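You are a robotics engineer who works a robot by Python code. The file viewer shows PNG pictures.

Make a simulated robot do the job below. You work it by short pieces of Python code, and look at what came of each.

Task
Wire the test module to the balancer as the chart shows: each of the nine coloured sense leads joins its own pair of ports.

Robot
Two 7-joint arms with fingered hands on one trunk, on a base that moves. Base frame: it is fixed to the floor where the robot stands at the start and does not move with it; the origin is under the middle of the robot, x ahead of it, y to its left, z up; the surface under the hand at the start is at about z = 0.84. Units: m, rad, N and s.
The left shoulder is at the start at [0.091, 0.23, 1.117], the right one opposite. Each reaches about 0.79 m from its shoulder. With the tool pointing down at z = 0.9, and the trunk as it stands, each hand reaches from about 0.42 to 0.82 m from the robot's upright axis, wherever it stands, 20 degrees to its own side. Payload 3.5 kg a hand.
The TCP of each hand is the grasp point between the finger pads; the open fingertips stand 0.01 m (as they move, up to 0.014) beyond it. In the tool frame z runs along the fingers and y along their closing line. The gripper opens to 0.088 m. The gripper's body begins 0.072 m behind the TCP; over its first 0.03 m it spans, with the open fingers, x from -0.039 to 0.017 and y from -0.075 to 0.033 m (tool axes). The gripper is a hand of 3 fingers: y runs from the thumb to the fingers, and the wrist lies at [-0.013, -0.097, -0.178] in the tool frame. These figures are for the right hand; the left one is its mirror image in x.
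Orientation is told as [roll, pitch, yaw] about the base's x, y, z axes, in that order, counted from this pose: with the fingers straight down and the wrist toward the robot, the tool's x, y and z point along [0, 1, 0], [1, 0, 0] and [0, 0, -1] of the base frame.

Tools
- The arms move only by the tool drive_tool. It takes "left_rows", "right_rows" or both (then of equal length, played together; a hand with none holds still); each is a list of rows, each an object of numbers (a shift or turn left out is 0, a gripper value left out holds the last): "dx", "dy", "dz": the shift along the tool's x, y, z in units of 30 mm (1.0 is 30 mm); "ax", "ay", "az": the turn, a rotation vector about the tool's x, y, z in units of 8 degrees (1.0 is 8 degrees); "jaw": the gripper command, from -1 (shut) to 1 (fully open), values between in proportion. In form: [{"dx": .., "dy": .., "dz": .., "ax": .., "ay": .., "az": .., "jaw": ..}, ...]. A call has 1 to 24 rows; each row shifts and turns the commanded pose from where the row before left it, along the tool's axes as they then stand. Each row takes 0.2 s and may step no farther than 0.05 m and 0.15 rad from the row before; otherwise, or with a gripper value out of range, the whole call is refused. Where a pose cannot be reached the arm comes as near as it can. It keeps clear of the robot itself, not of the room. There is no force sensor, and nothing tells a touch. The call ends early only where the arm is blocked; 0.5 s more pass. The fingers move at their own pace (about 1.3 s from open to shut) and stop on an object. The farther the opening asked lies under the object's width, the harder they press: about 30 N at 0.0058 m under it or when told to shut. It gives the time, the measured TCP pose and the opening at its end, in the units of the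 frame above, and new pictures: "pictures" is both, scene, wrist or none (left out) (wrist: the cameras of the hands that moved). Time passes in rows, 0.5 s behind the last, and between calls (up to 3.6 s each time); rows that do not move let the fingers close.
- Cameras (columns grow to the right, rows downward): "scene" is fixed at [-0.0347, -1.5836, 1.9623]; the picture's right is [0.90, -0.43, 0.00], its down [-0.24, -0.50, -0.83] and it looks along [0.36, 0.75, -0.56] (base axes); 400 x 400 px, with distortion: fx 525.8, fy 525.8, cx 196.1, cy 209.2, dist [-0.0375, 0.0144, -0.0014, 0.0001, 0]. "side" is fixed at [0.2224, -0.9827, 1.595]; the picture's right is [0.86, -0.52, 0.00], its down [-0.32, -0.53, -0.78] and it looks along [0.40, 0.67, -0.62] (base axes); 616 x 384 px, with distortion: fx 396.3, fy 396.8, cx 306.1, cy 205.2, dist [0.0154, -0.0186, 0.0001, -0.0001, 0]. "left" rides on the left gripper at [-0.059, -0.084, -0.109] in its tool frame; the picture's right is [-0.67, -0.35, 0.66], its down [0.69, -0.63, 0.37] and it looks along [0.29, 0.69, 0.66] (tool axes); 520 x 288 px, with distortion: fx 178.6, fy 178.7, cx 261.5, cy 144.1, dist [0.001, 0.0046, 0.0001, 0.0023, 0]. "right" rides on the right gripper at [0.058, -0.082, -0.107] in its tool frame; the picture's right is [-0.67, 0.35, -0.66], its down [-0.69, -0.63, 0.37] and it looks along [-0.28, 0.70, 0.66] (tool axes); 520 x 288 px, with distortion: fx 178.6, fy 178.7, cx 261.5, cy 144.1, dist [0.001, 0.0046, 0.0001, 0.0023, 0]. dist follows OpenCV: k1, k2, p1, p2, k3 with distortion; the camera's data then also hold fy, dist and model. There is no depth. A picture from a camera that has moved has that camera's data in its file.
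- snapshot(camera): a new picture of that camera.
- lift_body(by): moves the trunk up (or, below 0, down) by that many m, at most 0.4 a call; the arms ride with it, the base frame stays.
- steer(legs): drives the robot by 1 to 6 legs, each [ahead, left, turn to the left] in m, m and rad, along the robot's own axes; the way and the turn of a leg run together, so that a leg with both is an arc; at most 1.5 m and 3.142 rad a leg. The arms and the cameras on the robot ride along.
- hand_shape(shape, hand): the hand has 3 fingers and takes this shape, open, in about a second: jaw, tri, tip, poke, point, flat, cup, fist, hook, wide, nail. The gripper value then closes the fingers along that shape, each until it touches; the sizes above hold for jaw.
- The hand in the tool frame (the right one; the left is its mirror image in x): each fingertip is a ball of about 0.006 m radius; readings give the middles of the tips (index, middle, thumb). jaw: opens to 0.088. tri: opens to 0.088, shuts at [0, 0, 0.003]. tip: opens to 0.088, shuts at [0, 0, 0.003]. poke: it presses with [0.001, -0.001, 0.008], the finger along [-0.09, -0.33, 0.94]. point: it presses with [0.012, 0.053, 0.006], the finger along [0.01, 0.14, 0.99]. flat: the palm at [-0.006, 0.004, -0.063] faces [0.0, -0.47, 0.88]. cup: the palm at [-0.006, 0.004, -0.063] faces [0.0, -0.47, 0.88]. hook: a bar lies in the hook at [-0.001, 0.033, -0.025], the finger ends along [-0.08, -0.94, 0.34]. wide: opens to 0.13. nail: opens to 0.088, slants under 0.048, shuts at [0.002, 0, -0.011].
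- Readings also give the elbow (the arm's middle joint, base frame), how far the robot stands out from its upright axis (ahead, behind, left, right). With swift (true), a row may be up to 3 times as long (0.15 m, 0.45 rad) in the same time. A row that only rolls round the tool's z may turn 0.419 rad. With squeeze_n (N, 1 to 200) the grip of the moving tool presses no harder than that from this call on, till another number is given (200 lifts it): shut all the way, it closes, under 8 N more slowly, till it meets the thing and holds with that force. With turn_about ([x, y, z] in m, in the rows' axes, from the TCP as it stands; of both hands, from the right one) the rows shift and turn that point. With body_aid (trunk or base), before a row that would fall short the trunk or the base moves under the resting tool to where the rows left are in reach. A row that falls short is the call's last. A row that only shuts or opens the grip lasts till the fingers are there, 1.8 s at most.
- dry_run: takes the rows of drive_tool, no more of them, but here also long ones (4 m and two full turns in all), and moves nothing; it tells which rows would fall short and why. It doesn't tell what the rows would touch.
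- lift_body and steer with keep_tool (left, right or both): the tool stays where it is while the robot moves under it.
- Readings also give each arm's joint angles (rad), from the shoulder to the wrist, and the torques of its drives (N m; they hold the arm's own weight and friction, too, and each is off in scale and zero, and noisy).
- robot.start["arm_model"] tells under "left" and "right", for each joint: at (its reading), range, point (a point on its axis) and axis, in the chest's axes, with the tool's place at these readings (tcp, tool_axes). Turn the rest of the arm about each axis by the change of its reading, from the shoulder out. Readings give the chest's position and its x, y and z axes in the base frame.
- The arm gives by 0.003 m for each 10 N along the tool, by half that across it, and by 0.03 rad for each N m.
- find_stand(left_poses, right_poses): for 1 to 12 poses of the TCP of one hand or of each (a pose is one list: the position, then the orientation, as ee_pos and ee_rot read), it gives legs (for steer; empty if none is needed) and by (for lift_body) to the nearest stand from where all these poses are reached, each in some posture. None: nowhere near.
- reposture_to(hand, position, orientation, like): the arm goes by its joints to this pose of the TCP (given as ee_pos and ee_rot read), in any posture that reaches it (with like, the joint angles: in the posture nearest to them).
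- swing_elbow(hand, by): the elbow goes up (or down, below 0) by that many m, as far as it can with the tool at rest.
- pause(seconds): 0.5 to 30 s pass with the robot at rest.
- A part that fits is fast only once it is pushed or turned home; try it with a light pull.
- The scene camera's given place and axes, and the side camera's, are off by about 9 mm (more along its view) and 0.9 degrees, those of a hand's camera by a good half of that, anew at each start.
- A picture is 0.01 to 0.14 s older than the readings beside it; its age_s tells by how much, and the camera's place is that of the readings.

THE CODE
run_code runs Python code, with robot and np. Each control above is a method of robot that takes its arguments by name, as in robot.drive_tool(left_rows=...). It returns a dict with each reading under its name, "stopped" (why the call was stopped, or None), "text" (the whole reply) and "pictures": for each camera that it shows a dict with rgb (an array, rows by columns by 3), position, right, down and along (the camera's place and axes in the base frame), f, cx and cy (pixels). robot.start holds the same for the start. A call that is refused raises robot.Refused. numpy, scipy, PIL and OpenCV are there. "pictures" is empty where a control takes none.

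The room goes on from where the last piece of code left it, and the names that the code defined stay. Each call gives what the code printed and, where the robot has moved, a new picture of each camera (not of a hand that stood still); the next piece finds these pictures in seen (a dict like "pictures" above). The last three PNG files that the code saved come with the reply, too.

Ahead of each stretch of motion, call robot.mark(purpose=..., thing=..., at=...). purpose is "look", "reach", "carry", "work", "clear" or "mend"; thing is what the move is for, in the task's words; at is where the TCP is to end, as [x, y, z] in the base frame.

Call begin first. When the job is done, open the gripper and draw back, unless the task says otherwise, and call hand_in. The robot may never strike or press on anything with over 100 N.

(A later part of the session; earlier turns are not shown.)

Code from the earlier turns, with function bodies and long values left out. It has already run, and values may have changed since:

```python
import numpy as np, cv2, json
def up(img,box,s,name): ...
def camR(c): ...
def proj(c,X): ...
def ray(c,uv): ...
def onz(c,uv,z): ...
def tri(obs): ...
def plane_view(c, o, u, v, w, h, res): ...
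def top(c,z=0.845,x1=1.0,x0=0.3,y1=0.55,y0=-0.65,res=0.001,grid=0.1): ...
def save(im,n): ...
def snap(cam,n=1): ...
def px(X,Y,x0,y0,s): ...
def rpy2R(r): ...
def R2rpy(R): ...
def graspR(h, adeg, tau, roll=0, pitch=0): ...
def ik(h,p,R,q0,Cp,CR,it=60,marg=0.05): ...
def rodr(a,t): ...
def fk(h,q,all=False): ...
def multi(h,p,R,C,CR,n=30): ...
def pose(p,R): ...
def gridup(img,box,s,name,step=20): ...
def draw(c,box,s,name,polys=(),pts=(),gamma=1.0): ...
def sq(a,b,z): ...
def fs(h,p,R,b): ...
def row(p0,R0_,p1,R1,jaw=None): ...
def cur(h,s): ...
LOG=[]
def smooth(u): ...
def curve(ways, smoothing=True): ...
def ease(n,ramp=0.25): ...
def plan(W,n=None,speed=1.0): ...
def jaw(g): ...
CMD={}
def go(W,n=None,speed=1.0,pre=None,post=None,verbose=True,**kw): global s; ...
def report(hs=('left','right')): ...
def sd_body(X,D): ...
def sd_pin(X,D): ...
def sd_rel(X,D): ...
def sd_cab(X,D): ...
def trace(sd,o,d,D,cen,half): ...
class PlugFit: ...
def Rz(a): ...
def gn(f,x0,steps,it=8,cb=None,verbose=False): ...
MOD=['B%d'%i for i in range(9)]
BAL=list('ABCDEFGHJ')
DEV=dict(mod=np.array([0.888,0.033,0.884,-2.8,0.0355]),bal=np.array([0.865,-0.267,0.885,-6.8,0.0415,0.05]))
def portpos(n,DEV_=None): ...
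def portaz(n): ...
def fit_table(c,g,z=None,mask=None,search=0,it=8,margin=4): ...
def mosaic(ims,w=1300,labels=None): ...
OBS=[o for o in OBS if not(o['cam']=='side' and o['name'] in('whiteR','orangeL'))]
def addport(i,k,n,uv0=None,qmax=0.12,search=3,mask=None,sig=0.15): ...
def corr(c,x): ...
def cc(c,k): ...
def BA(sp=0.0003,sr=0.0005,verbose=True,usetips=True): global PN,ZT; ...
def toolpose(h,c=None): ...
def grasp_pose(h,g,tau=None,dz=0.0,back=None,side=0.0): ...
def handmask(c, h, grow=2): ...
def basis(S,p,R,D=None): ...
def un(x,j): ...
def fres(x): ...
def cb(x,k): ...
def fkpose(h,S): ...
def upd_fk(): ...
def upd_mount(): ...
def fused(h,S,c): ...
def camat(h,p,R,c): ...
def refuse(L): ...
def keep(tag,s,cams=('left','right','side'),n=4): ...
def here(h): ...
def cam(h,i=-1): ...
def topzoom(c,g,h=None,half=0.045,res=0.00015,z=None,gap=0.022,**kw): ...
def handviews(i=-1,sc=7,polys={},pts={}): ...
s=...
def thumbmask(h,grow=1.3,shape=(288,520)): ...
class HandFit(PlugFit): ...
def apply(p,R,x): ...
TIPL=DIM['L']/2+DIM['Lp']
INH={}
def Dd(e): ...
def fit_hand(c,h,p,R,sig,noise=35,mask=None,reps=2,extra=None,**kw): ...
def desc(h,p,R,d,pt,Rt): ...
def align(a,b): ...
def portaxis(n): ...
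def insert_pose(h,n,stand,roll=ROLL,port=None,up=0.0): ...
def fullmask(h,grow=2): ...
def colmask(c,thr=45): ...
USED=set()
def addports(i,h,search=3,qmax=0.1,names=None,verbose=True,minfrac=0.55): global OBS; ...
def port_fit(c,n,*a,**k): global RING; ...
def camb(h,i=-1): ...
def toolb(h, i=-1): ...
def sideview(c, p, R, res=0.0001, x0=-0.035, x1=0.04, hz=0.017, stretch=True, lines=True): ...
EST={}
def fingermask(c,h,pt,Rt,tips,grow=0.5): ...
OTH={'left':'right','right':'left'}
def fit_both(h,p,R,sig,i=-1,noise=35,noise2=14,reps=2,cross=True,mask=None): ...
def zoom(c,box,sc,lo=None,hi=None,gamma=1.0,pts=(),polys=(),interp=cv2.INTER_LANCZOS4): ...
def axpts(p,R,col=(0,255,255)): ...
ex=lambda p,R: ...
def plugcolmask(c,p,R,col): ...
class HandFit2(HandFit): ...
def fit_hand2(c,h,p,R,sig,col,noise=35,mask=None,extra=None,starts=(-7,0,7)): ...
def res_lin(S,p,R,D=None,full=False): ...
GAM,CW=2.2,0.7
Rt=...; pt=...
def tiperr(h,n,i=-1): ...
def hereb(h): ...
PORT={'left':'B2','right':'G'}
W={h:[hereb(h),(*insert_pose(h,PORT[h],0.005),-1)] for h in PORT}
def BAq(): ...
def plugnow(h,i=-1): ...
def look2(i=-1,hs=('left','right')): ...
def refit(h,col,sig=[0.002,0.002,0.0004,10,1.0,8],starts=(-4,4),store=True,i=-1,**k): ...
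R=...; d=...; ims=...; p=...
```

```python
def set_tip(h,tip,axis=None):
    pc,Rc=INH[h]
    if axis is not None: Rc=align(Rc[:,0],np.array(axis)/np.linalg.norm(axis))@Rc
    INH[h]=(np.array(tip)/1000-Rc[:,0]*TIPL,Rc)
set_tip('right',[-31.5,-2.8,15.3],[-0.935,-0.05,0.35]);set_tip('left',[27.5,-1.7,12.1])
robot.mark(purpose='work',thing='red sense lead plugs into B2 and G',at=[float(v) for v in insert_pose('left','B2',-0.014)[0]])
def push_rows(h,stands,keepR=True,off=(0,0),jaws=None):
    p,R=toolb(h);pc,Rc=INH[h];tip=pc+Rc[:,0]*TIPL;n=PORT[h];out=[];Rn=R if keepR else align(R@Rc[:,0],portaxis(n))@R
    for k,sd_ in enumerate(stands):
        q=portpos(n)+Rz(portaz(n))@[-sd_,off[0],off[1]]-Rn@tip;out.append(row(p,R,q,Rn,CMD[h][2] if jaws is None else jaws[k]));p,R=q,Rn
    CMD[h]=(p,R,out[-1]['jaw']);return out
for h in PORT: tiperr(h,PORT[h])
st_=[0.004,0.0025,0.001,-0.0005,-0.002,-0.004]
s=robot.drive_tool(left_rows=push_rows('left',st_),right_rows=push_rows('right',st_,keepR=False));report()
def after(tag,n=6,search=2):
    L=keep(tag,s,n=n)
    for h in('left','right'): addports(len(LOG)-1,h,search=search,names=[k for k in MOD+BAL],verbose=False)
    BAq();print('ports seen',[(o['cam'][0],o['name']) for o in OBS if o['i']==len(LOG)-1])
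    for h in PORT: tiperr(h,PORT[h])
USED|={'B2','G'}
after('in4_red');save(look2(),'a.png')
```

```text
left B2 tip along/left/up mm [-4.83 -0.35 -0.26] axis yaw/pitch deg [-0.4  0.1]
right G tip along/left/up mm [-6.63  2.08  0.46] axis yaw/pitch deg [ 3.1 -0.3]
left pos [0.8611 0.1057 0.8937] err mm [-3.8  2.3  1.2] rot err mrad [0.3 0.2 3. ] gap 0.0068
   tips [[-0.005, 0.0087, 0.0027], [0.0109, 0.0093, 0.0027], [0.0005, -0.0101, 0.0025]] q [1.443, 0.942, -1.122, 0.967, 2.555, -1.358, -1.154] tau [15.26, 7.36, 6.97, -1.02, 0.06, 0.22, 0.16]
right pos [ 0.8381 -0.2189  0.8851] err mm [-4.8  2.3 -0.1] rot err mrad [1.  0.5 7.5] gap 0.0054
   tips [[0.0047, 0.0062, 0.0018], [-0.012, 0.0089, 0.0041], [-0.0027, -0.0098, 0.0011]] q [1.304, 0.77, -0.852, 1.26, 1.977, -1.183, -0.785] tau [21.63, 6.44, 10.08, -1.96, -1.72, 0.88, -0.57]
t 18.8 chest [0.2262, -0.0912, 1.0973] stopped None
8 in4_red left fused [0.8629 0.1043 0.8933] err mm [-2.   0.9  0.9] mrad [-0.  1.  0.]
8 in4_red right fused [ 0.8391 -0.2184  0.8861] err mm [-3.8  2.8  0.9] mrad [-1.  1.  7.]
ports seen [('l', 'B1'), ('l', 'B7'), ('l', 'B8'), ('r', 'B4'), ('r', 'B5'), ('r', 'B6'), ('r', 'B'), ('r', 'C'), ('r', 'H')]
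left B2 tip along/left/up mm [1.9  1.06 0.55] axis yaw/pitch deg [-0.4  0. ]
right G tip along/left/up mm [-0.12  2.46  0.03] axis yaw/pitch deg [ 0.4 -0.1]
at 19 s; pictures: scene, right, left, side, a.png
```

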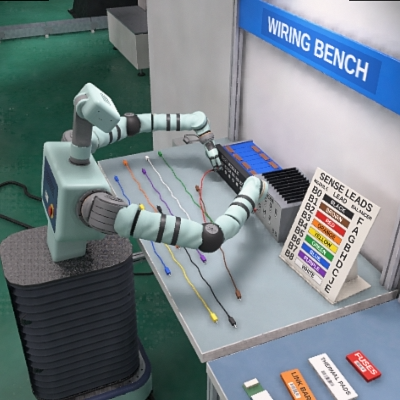

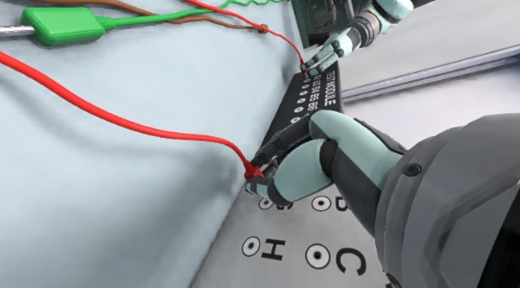

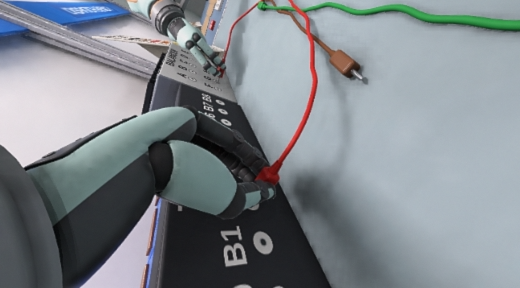

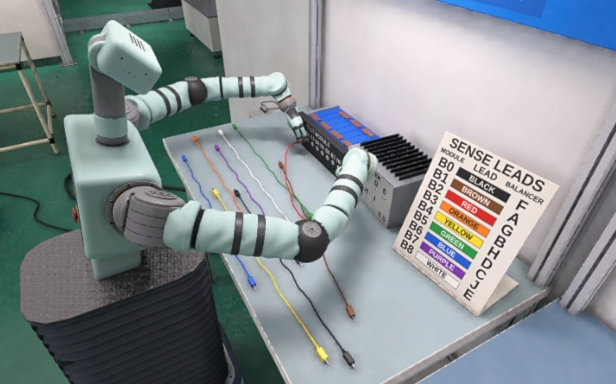

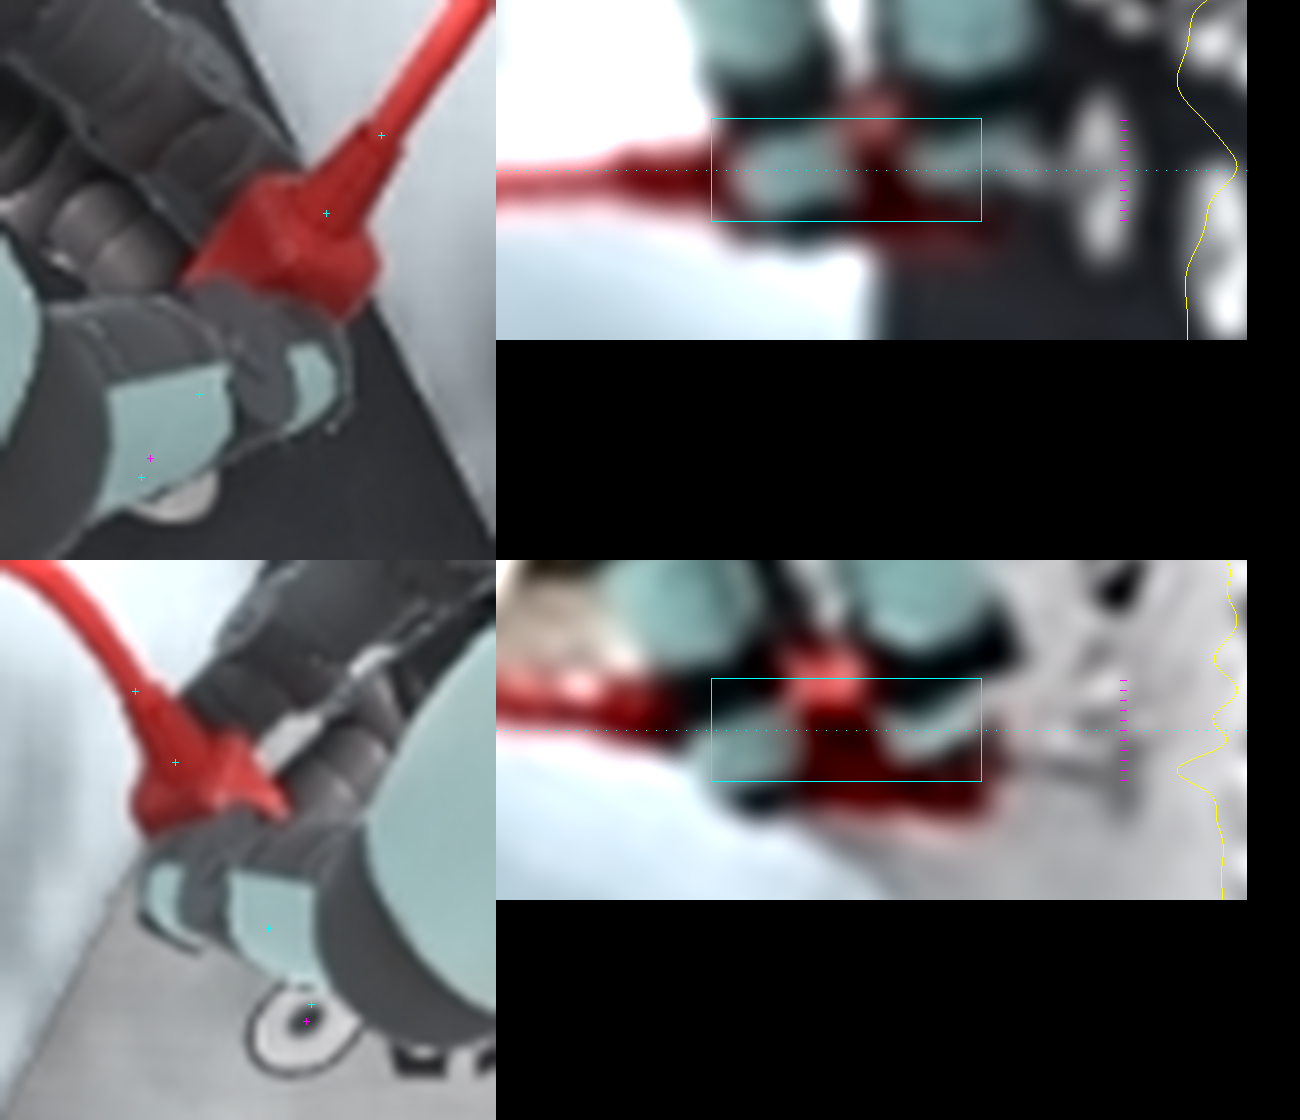

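```python
robot.mark(purpose='mend',thing='red sense lead plug at G',at=[float(v) for v in insert_pose('right','G',0.005)[0]])
p,R,_=CMD['right'];q=p-portaxis('G')*0.009
s=robot.drive_tool(right_rows=[row(p,R,(p+q)/2,R,-1),row((p+q)/2,R,q,R,-1)]);CMD['right']=(q,R,-1);report()
after('back_red',n=10)
p,R,d=refit('right','red',sig=[0.002,0.002,0.001,10,5,8],store=False)
save(look2(),'a.png')
save(mosaic([d['F'].show(p,R,sc=8,pad=22),sideview(camb('left'),p,R,res=0.00012),zoom(camb('left'),(198,55,234,103),12,40,190,pts=[(portpos(n),(255,0,255)) for n in BAL])]),'b.png')
```

```text
left pos [0.863  0.105  0.8926] err mm [-1.9  1.6  0.1] rot err mrad [1.3 0.2 1. ] gap 0.0068
   tips [[-0.005, 0.0087, 0.0027], [0.0109, 0.0093, 0.0027], [0.0005, -0.0101, 0.0025]] q [1.443, 0.949, -1.122, 0.977, 2.552, -1.353, -1.152] tau [14.7, 7.47, 6.96, -0.57, 0.09, 0.35, 0.22]
right pos [ 0.8346 -0.2208  0.8843] err mm [ 0.7 -0.5 -0.9] rot err mrad [-4.1 -0.2  1.4] gap 0.0054
   tips [[0.0058, 0.0075, 0.0016], [-0.0102, 0.0093, 0.0029], [-0.0021, -0.0108, 0.0019]] q [1.29, 0.792, -0.855, 1.312, 1.955, -1.166, -0.754] tau [19.64, 3.75, 8.24, 1.77, 0.31, 0.35, -0.01]
t 19.6 chest [0.2287, -0.0916, 1.096] stopped None
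9 back_red left fused [0.8647 0.1038 0.8927] err mm [-0.2  0.5  0.3] mrad [1. 1. 0.]
9 back_red right fused [ 0.8346 -0.2207  0.8839] err mm [ 0.7 -0.4 -1.3] mrad [-3. -1.  0.]
ports seen [('l', 'B1'), ('l', 'B7'), ('l', 'B8'), ('r', 'B4'), ('r', 'B5'), ('r', 'B6'), ('r', 'B'), ('r', 'C'), ('r', 'H')]
left B2 tip along/left/up mm [ 3.64  0.65 -0.12] axis yaw/pitch deg [-0.3  0. ]
right G tip along/left/up mm [-4.1  -0.49 -1.7 ] axis yaw/pitch deg [0.  0.1]
right x [-0.6  -0.42 -0.04  3.79  4.78 -4.52 -0.13] tipsd [0.82 1.33 1.47] rms 3.6 in tool [-5.3 -1.8  5.6] [-0.893 -0.113  0.436] tip [-29.7  -4.9  17.5]
at 20 s; pictures: scene, right, side, a.png, b.png
```

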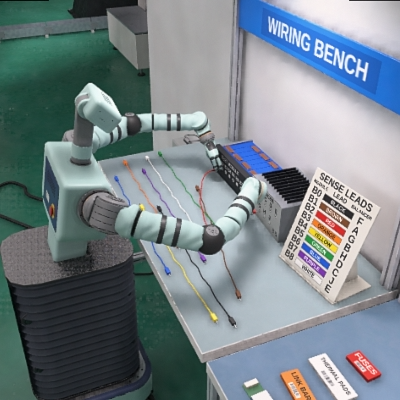

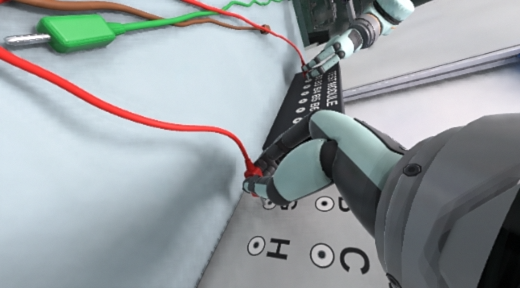

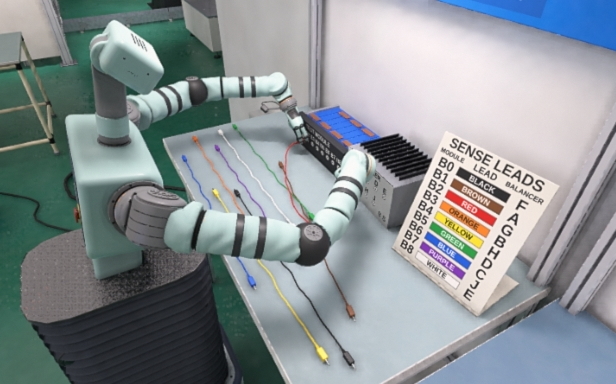

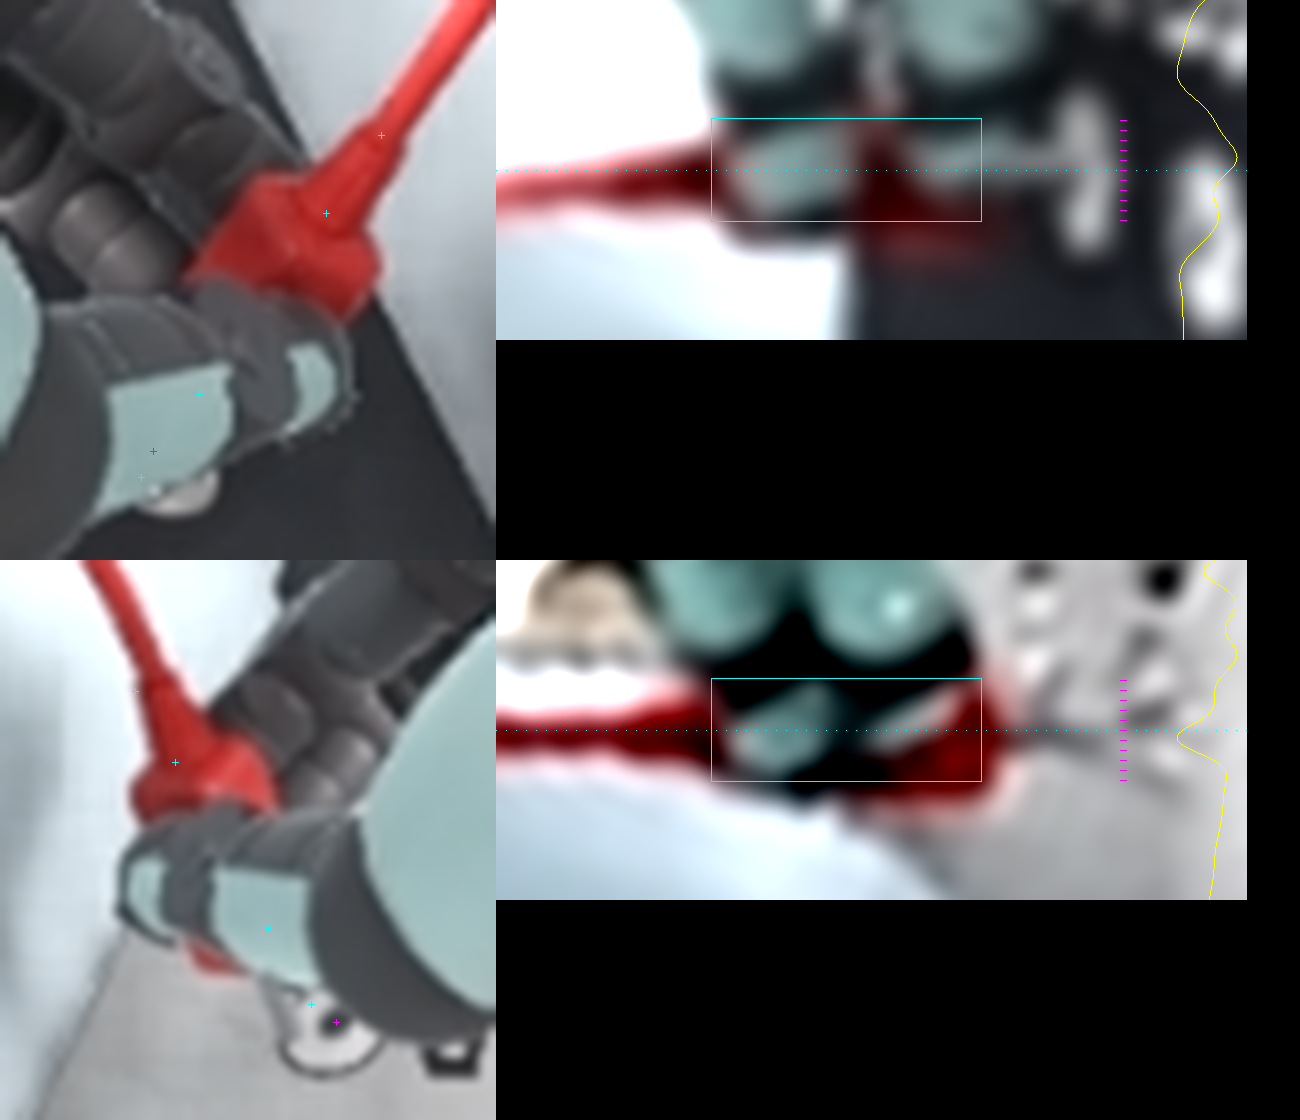

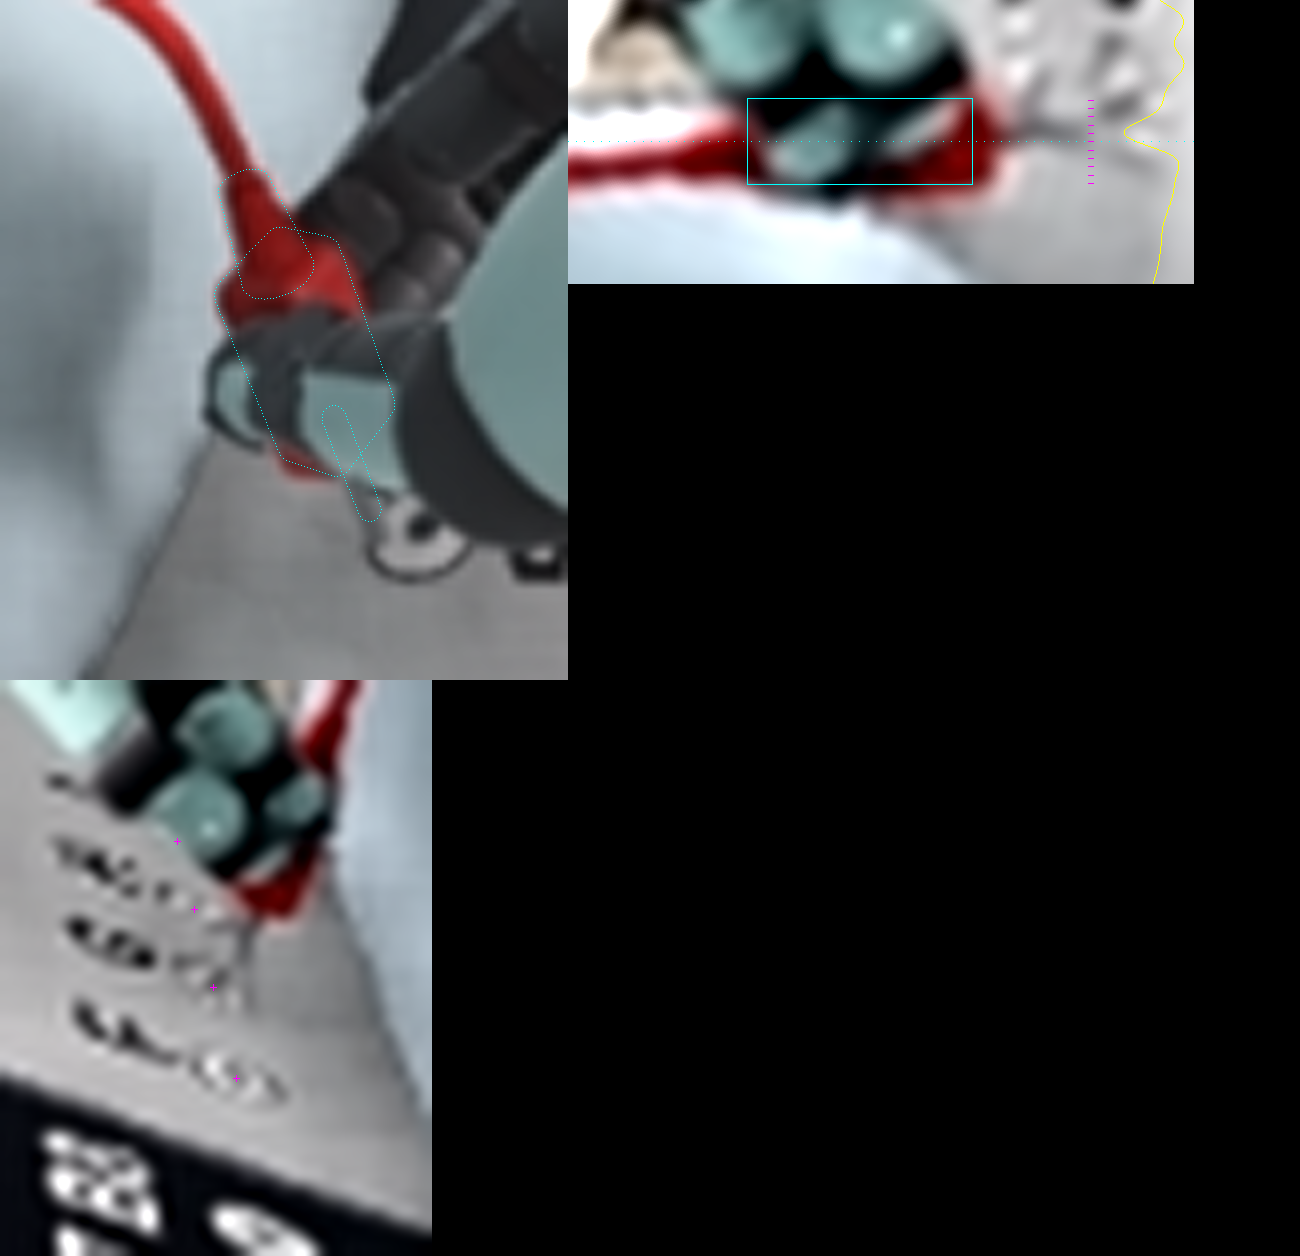

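```python
def gzoom(c,box,sc,lo=0,hi=255,gamma=1.0,step=5,**k):
    im=zoom(c,box,sc,lo,hi,gamma,**k);x0,y0,x1,y1=[int(v) for v in box]
    for x in range((x0//step+1)*step,x1,step):
        X=int((x-x0+.5)*sc);cv2.line(im,(X,0),(X,6),(255,255,0),1);cv2.putText(im,str(x),(X-12,18),0,0.4,(255,255,0),1)
        for y in range((y0//step+1)*step,y1,step): cv2.circle(im,(X,int((y-y0+.5)*sc)),1,(255,255,0),-1)
    for y in range((y0//step+1)*step,y1,step): cv2.putText(im,str(y),(1,int((y-y0+.5)*sc)+4),0,0.4,(255,255,0),1)
    return im
save(mosaic([gzoom(camb('right'),(238,153,280,213),15,30,190,0.9),gzoom(camb('left'),(205,52,236,92),21,50,190,pts=[(portpos(n),(255,0,255)) for n in BAL])]),'a.png')
```

```text
at 20 s; pictures: a.png
```

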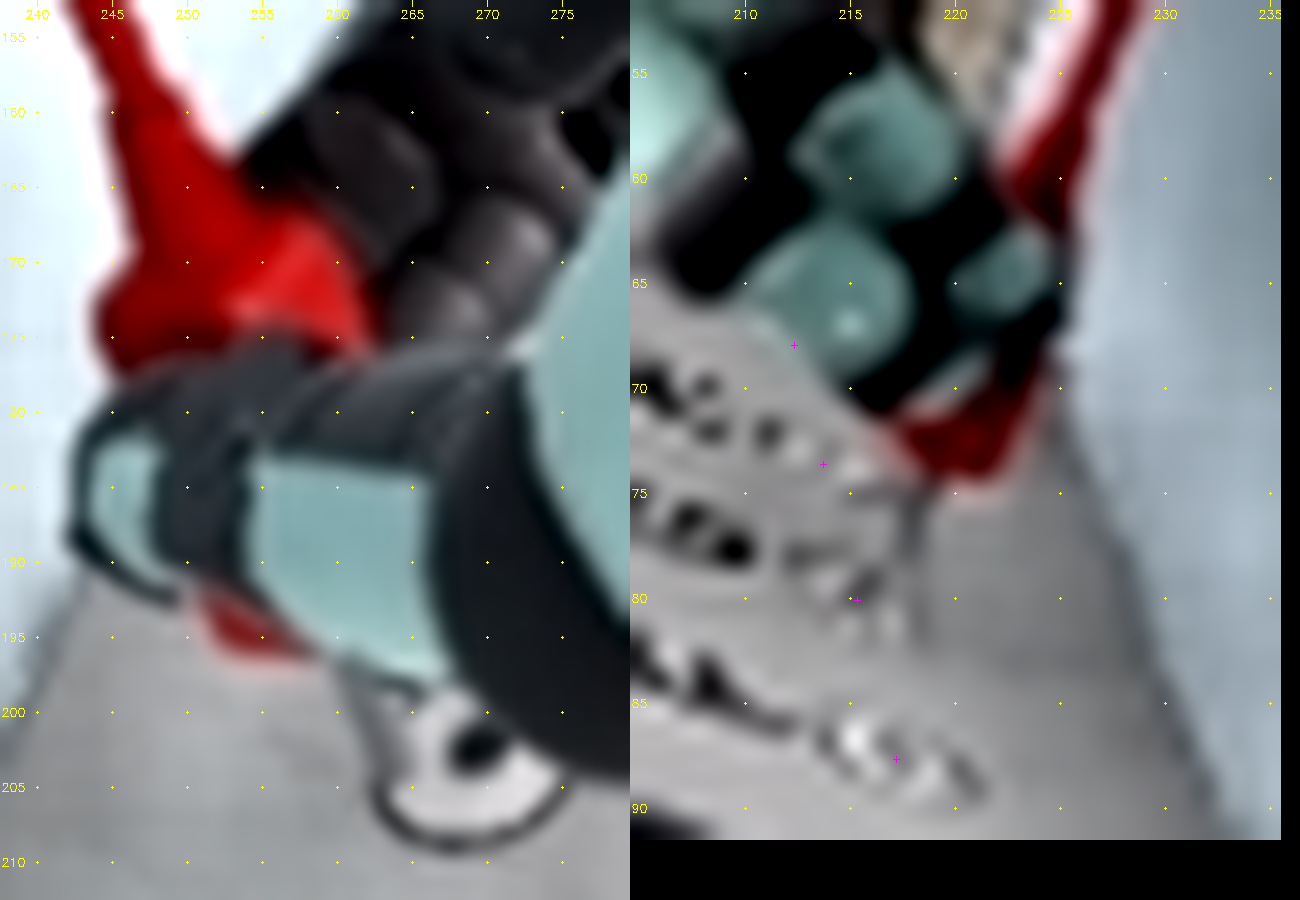

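```python
def cross_con(h,p,R,x,uv,sig=0.3,i=-1):
    c=camb(OTH[h],i);a=proj(c,p+R[:,0]*x);b=proj(c,p+R[:,0]*(x+0.001))-a;b/=np.linalg.norm(b);d=np.array(uv)-a
    return (d[0]*b[1]-d[1]*b[0])/sig
cR=camb('right')
ex=lambda p,R:np.r_[(proj(cR,p+R[:,0]*(TIPL-0.0015))-[263.6,202.3])/[0.3,0.7],cross_con('right',p,R,TIPL-0.006,(217.8,76.8),0.15),cross_con('right',p,R,-0.021,(224.6,57.3),0.2)]
p,R,d=refit('right','red',sig=[0.003,0.003,0.002,10,6,12],starts=(-10,),extra=ex);print(ex(p,R))
tiperr('right','G')
save(mosaic([d['F'].show(p,R,sc=8,pad=26),sideview(camb('left'),p,R,res=0.00012)]),'a.png')
```

```text
right x [-0.23 -0.71  0.3   4.02  1.94 -6.84 -0.06] tipsd [0.37 0.53 0.32] rms 3.5 in tool [-5.7 -2.2  5.4] [-0.904 -0.161  0.396] tip [-30.5  -6.6  16.3]
[-0.6596 -0.8245  0.4683 -0.3575]
right G tip along/left/up mm [-4.54 -4.21 -3.21] axis yaw/pitch deg [-6.2 -3.4]
at 20 s; pictures: a.png
```

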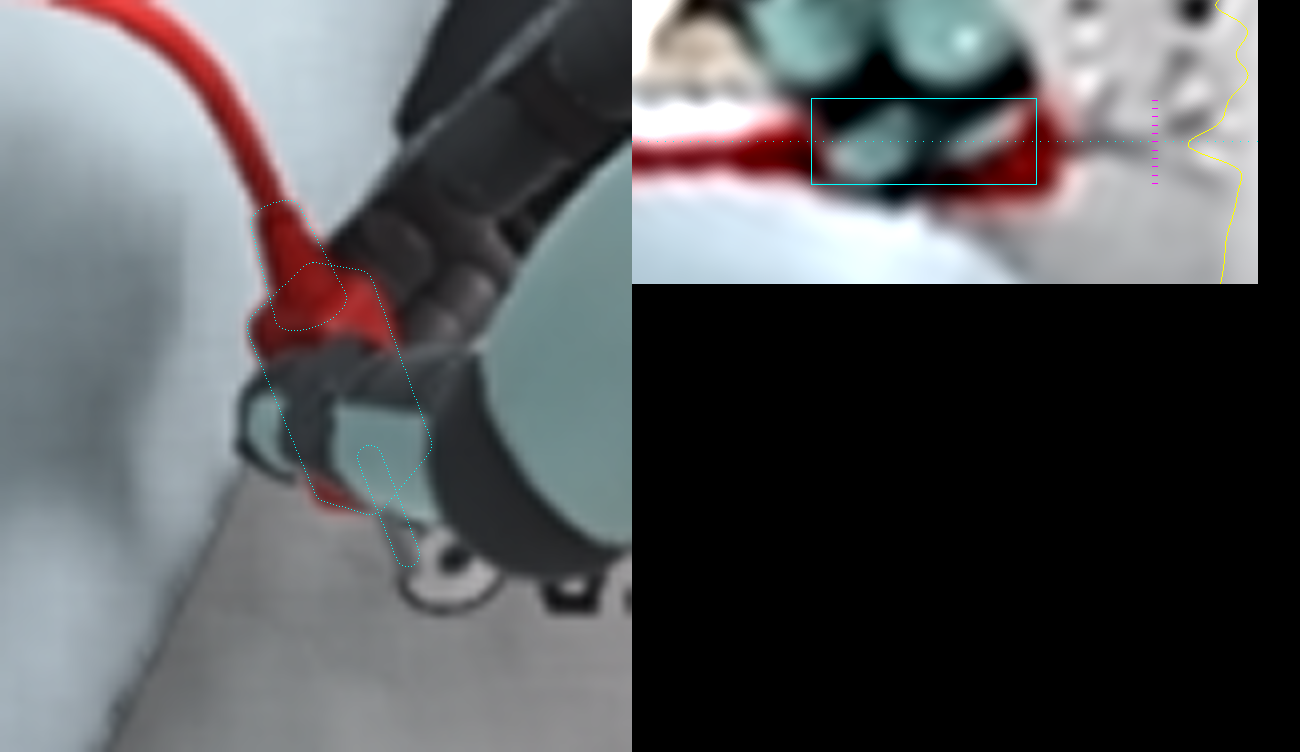

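```python
p,R=toolb('right');pc,Rc=INH['right'];tip=pc+Rc[:,0]*TIPL;Rn=align(R@Rc[:,0],portaxis('G'))@R
q=portpos('G')-portaxis('G')*0.0025-Rn@tip
go({'right':[(p,R,-1),(q,Rn,-1)]},n=3)
after('re_red',n=10)
save(mosaic([gzoom(camb('right'),(238,153,280,213),15,30,190,0.9,pts=axpts(*plugnow('right'))),gzoom(camb('left'),(205,52,236,92),21,50,190,pts=[(portpos(n),(255,0,255)) for n in BAL]+axpts(*plugnow('right')))]),'a.png')
```

```text
right pos [ 0.8358 -0.2196  0.8851] err mm [-0.3  1.   0.2] rot err mrad [ 4.7  0.  -4.7] gap 0.0066
   tips [[0.0008, 0.0086, 0.002], [-0.01, 0.0065, 0.0031], [-0.0008, -0.0116, 0.0023]] q [1.272, 0.778, -0.817, 1.292, 2.002, -1.199, -0.904] tau [20.14, 3.86, 8.26, 2.27, 0.22, 0.36, 0.0]
t 20.9 chest [0.2287, -0.0916, 1.096] stopped None
10 re_red left fused [0.8644 0.1038 0.8926] err mm [-0.5  0.4  0.1] mrad [1. 1. 1.]
10 re_red right fused [ 0.8358 -0.2193  0.885 ] err mm [-0.3  1.3  0.2] mrad [ 5.  1. -4.]
ports seen [('l', 'B1'), ('l', 'B7'), ('l', 'B8'), ('r', 'B5'), ('r', 'B'), ('r', 'C'), ('r', 'H')]
left B2 tip along/left/up mm [ 3.49  0.7  -0.18] axis yaw/pitch deg [-0.3  0. ]
right G tip along/left/up mm [-2.57  0.63  0.43] axis yaw/pitch deg [-0.2 -0.1]
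at 21 s; pictures: scene, right, side, a.png
```

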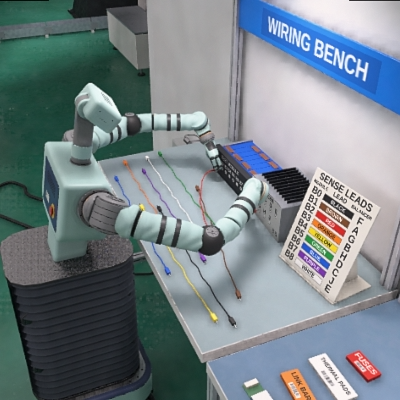

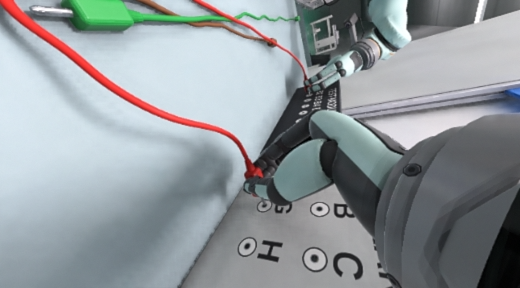

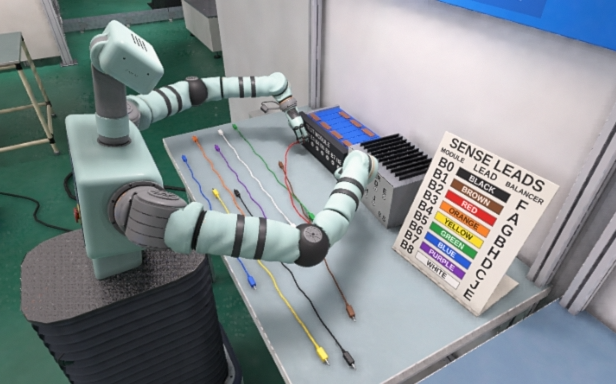

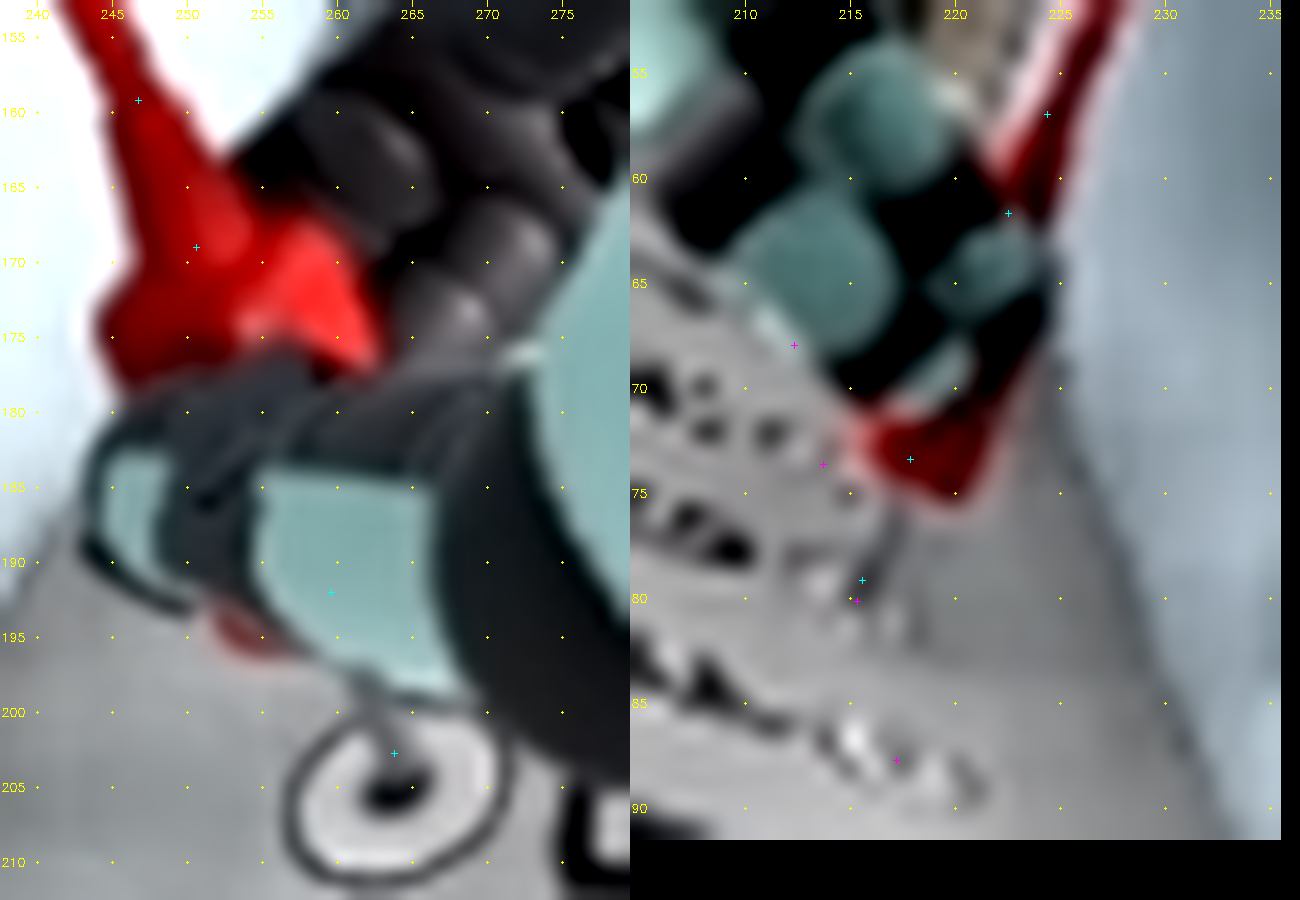

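```python
robot.mark(purpose='work',thing='red sense lead plugs into B2 and G',at=[float(v) for v in insert_pose('right','G',-0.014)[0]])
s=robot.drive_tool(right_rows=push_rows('right',[0.0015,0,-0.002,-0.004]));report()
after('in4b_red');save(look2(),'a.png')
```

```text
left pos [0.8627 0.1049 0.8927] err mm [-2.2  1.5  0.2] rot err mrad [1.3 0.2 1. ] gap 0.0066
   tips [[-0.005, 0.0087, 0.0027], [0.0109, 0.0093, 0.0027], [0.0005, -0.0101, 0.0025]] q [1.442, 0.949, -1.122, 0.977, 2.552, -1.353, -1.152] tau [14.88, 7.14, 7.05, -0.13, 0.25, 0.4, 0.21]
right pos [ 0.8414 -0.2215  0.8851] err mm [-1.2 -0.4  0.2] rot err mrad [0.9 2.1 0.1] gap 0.0063
   tips [[0.0057, 0.0072, 0.0016], [-0.0104, 0.0072, 0.0024], [-0.0008, -0.0116, 0.0023]] q [1.281, 0.764, -0.813, 1.255, 2.009, -1.208, -0.923] tau [22.13, 2.52, 8.3, 2.38, 0.26, 0.7, -0.21]
t 22.1 chest [0.2284, -0.0918, 1.096] stopped None
11 in4b_red left fused [0.8643 0.1037 0.8927] err mm [-0.6  0.4  0.2] mrad [1. 1. 1.]
11 in4b_red right fused [ 0.8415 -0.2214  0.8857] err mm [-1.1 -0.3  0.8] mrad [ 0.  1. -2.]
ports seen [('l', 'B1'), ('l', 'B7'), ('l', 'B8'), ('r', 'B5'), ('r', 'B'), ('r', 'C'), ('r', 'H')]
left B2 tip along/left/up mm [ 3.52  0.36 -0.05] axis yaw/pitch deg [-0.3  0. ]
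right G tip along/left/up mm [ 3.31 -0.94  0.03] axis yaw/pitch deg [-0.4 -0.1]
at 22 s; pictures: scene, right, side, a.png
```

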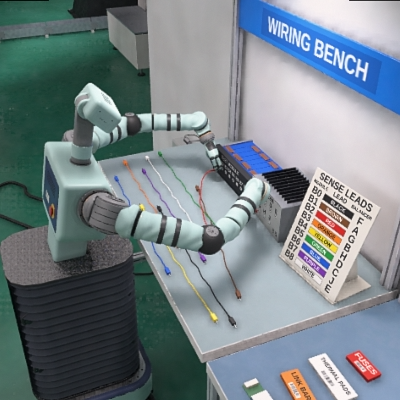

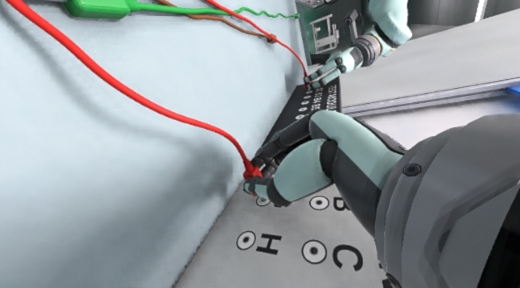

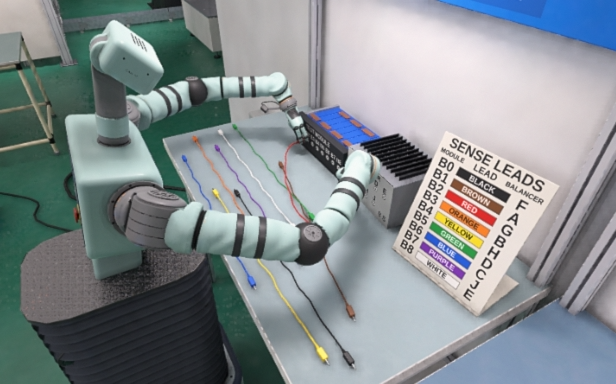

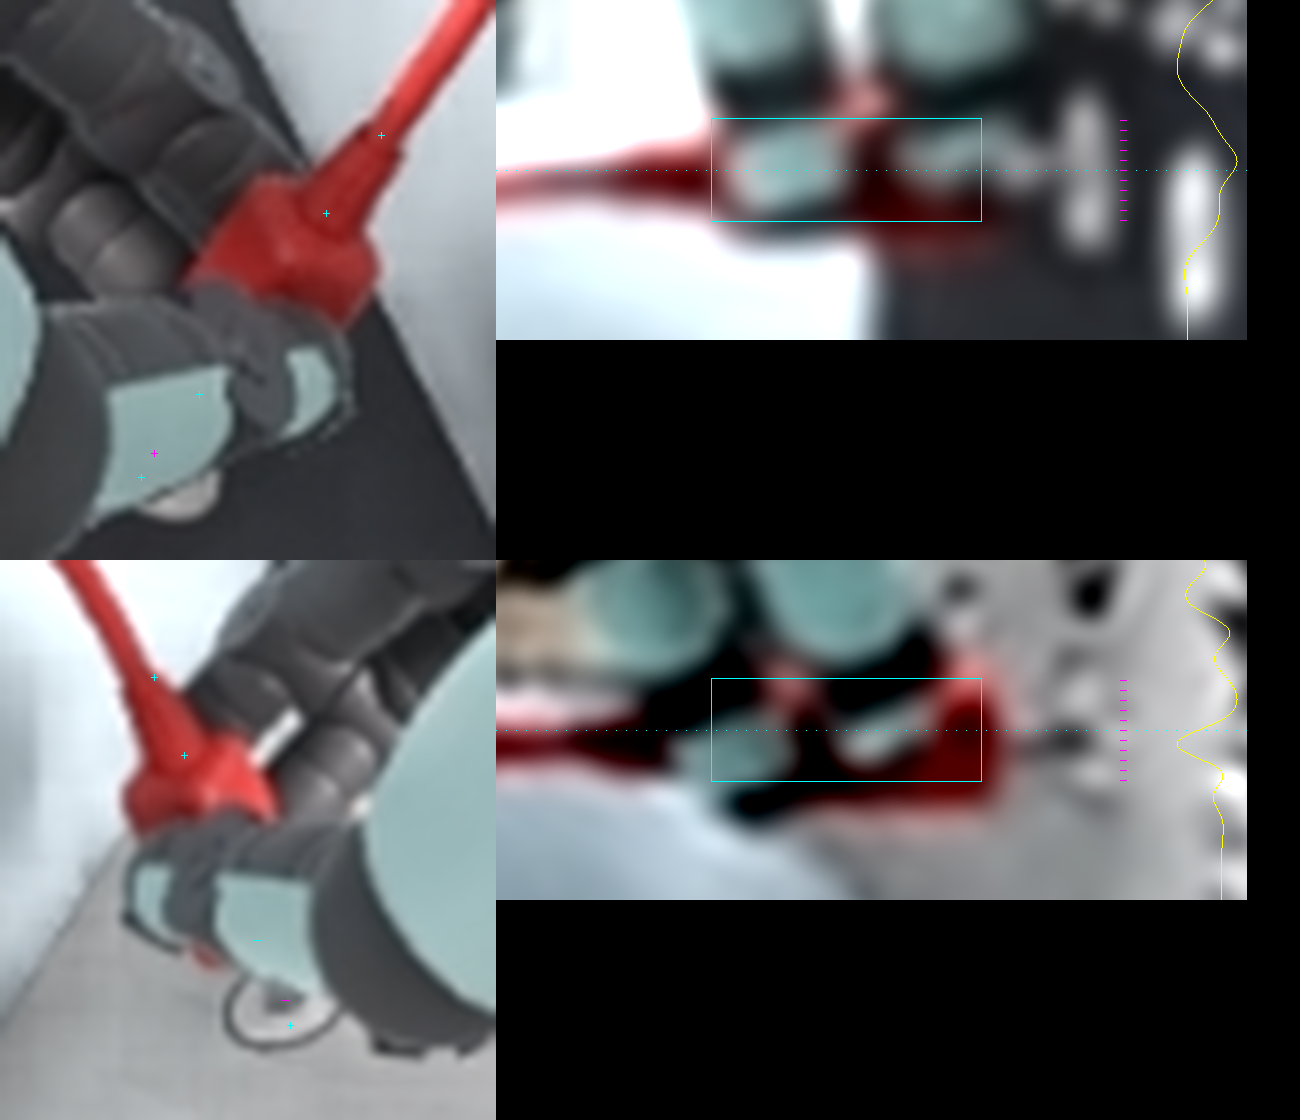

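```python
st_=[-0.007,-0.010,-0.013,-0.015,-0.0165]
s=robot.drive_tool(left_rows=push_rows('left',st_,off=(0.0002,0)),right_rows=push_rows('right',st_,off=(-0.0006,0)));report()
after('home_red');save(look2(),'a.png')
def force(h,S,S0):
    # rough contact force from the change of drive torques
    p,R,pts,axs=fk(h,S[h+'_joint angles'],True);CRr=np.array(S['chest axes']).T;J=np.cross(axs,p-pts)@CRr.T
    dt=np.array(S[h+'_joint torques'])-np.array(S0[h+'_joint torques']);w=np.array([1/1.0,1/1.0,1/.4,1/.5,1/.15,1/.15,1/.1])
    return np.linalg.lstsq(J*w[:,None],dt*w,rcond=None)[0]
for h in PORT: print(h,[np.round(force(h,LOG[i]['s'],LOG[7]['s']),1) for i in range(8,len(LOG))])
```

```text
left pos [0.8733 0.1041 0.8934] err mm [-4.   1.3  0.6] rot err mrad [-0.7  2.4 -0.9] gap 0.0066
   tips [[-0.005, 0.0087, 0.0027], [0.0101, 0.0086, 0.0024], [-0.0009, -0.0096, 0.0017]] q [1.435, 0.873, -1.023, 0.855, 2.505, -1.445, -1.141] tau [16.81, 7.52, 7.31, -1.01, -0.2, 0.87, -0.1]
right pos [ 0.8533 -0.2238  0.8847] err mm [-1.6 -0.9 -0.3] rot err mrad [-0.1  4.2  0.3] gap 0.0057
   tips [[0.0042, 0.0074, 0.0028], [-0.0098, 0.0071, 0.0031], [-0.0001, -0.0099, 0.0013]] q [1.309, 0.73, -0.806, 1.162, 2.035, -1.236, -0.967] tau [23.96, 3.9, 9.3, 0.67, -0.51, 1.21, -0.52]
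t 23.7 chest [0.2257, -0.0913, 1.0946] stopped None
12 home_red left fused [0.8743 0.1037 0.8933] err mm [-3.   0.9  0.5] mrad [-1.  1. -1.]
12 home_red right fused [ 0.8532 -0.2226  0.8858] err mm [-1.7  0.3  0.8] mrad [ 0.  2. -0.]
ports seen [('l', 'B1'), ('l', 'B6'), ('l', 'B7'), ('l', 'B8'), ('r', 'B5'), ('r', 'B6'), ('r', 'C'), ('r', 'H')]
left B2 tip along/left/up mm [13.59  0.05  0.5 ] axis yaw/pitch deg [-0.4 -0. ]
right G tip along/left/up mm [14.24 -0.57  0.97] axis yaw/pitch deg [-0.4 -0.2]
left [array([1.5, 1.4, 0.4]), array([ 1.8,  0.6, -0.1]), array([1. , 0.9, 0.8]), array([ 1.6, -0.3,  0. ]), array([ 6.9,  0.5, -0.3])]
right [array([13.6, -3.9, -0.5]), array([ 0.3,  0. , -0. ]), array([ 0.3, -0. ,  0.2]), array([ 3.1,  2.3, -0.3]), array([10.1,  1.1,  0. ])]
at 24 s; pictures: scene, right, left, side, a.png
```

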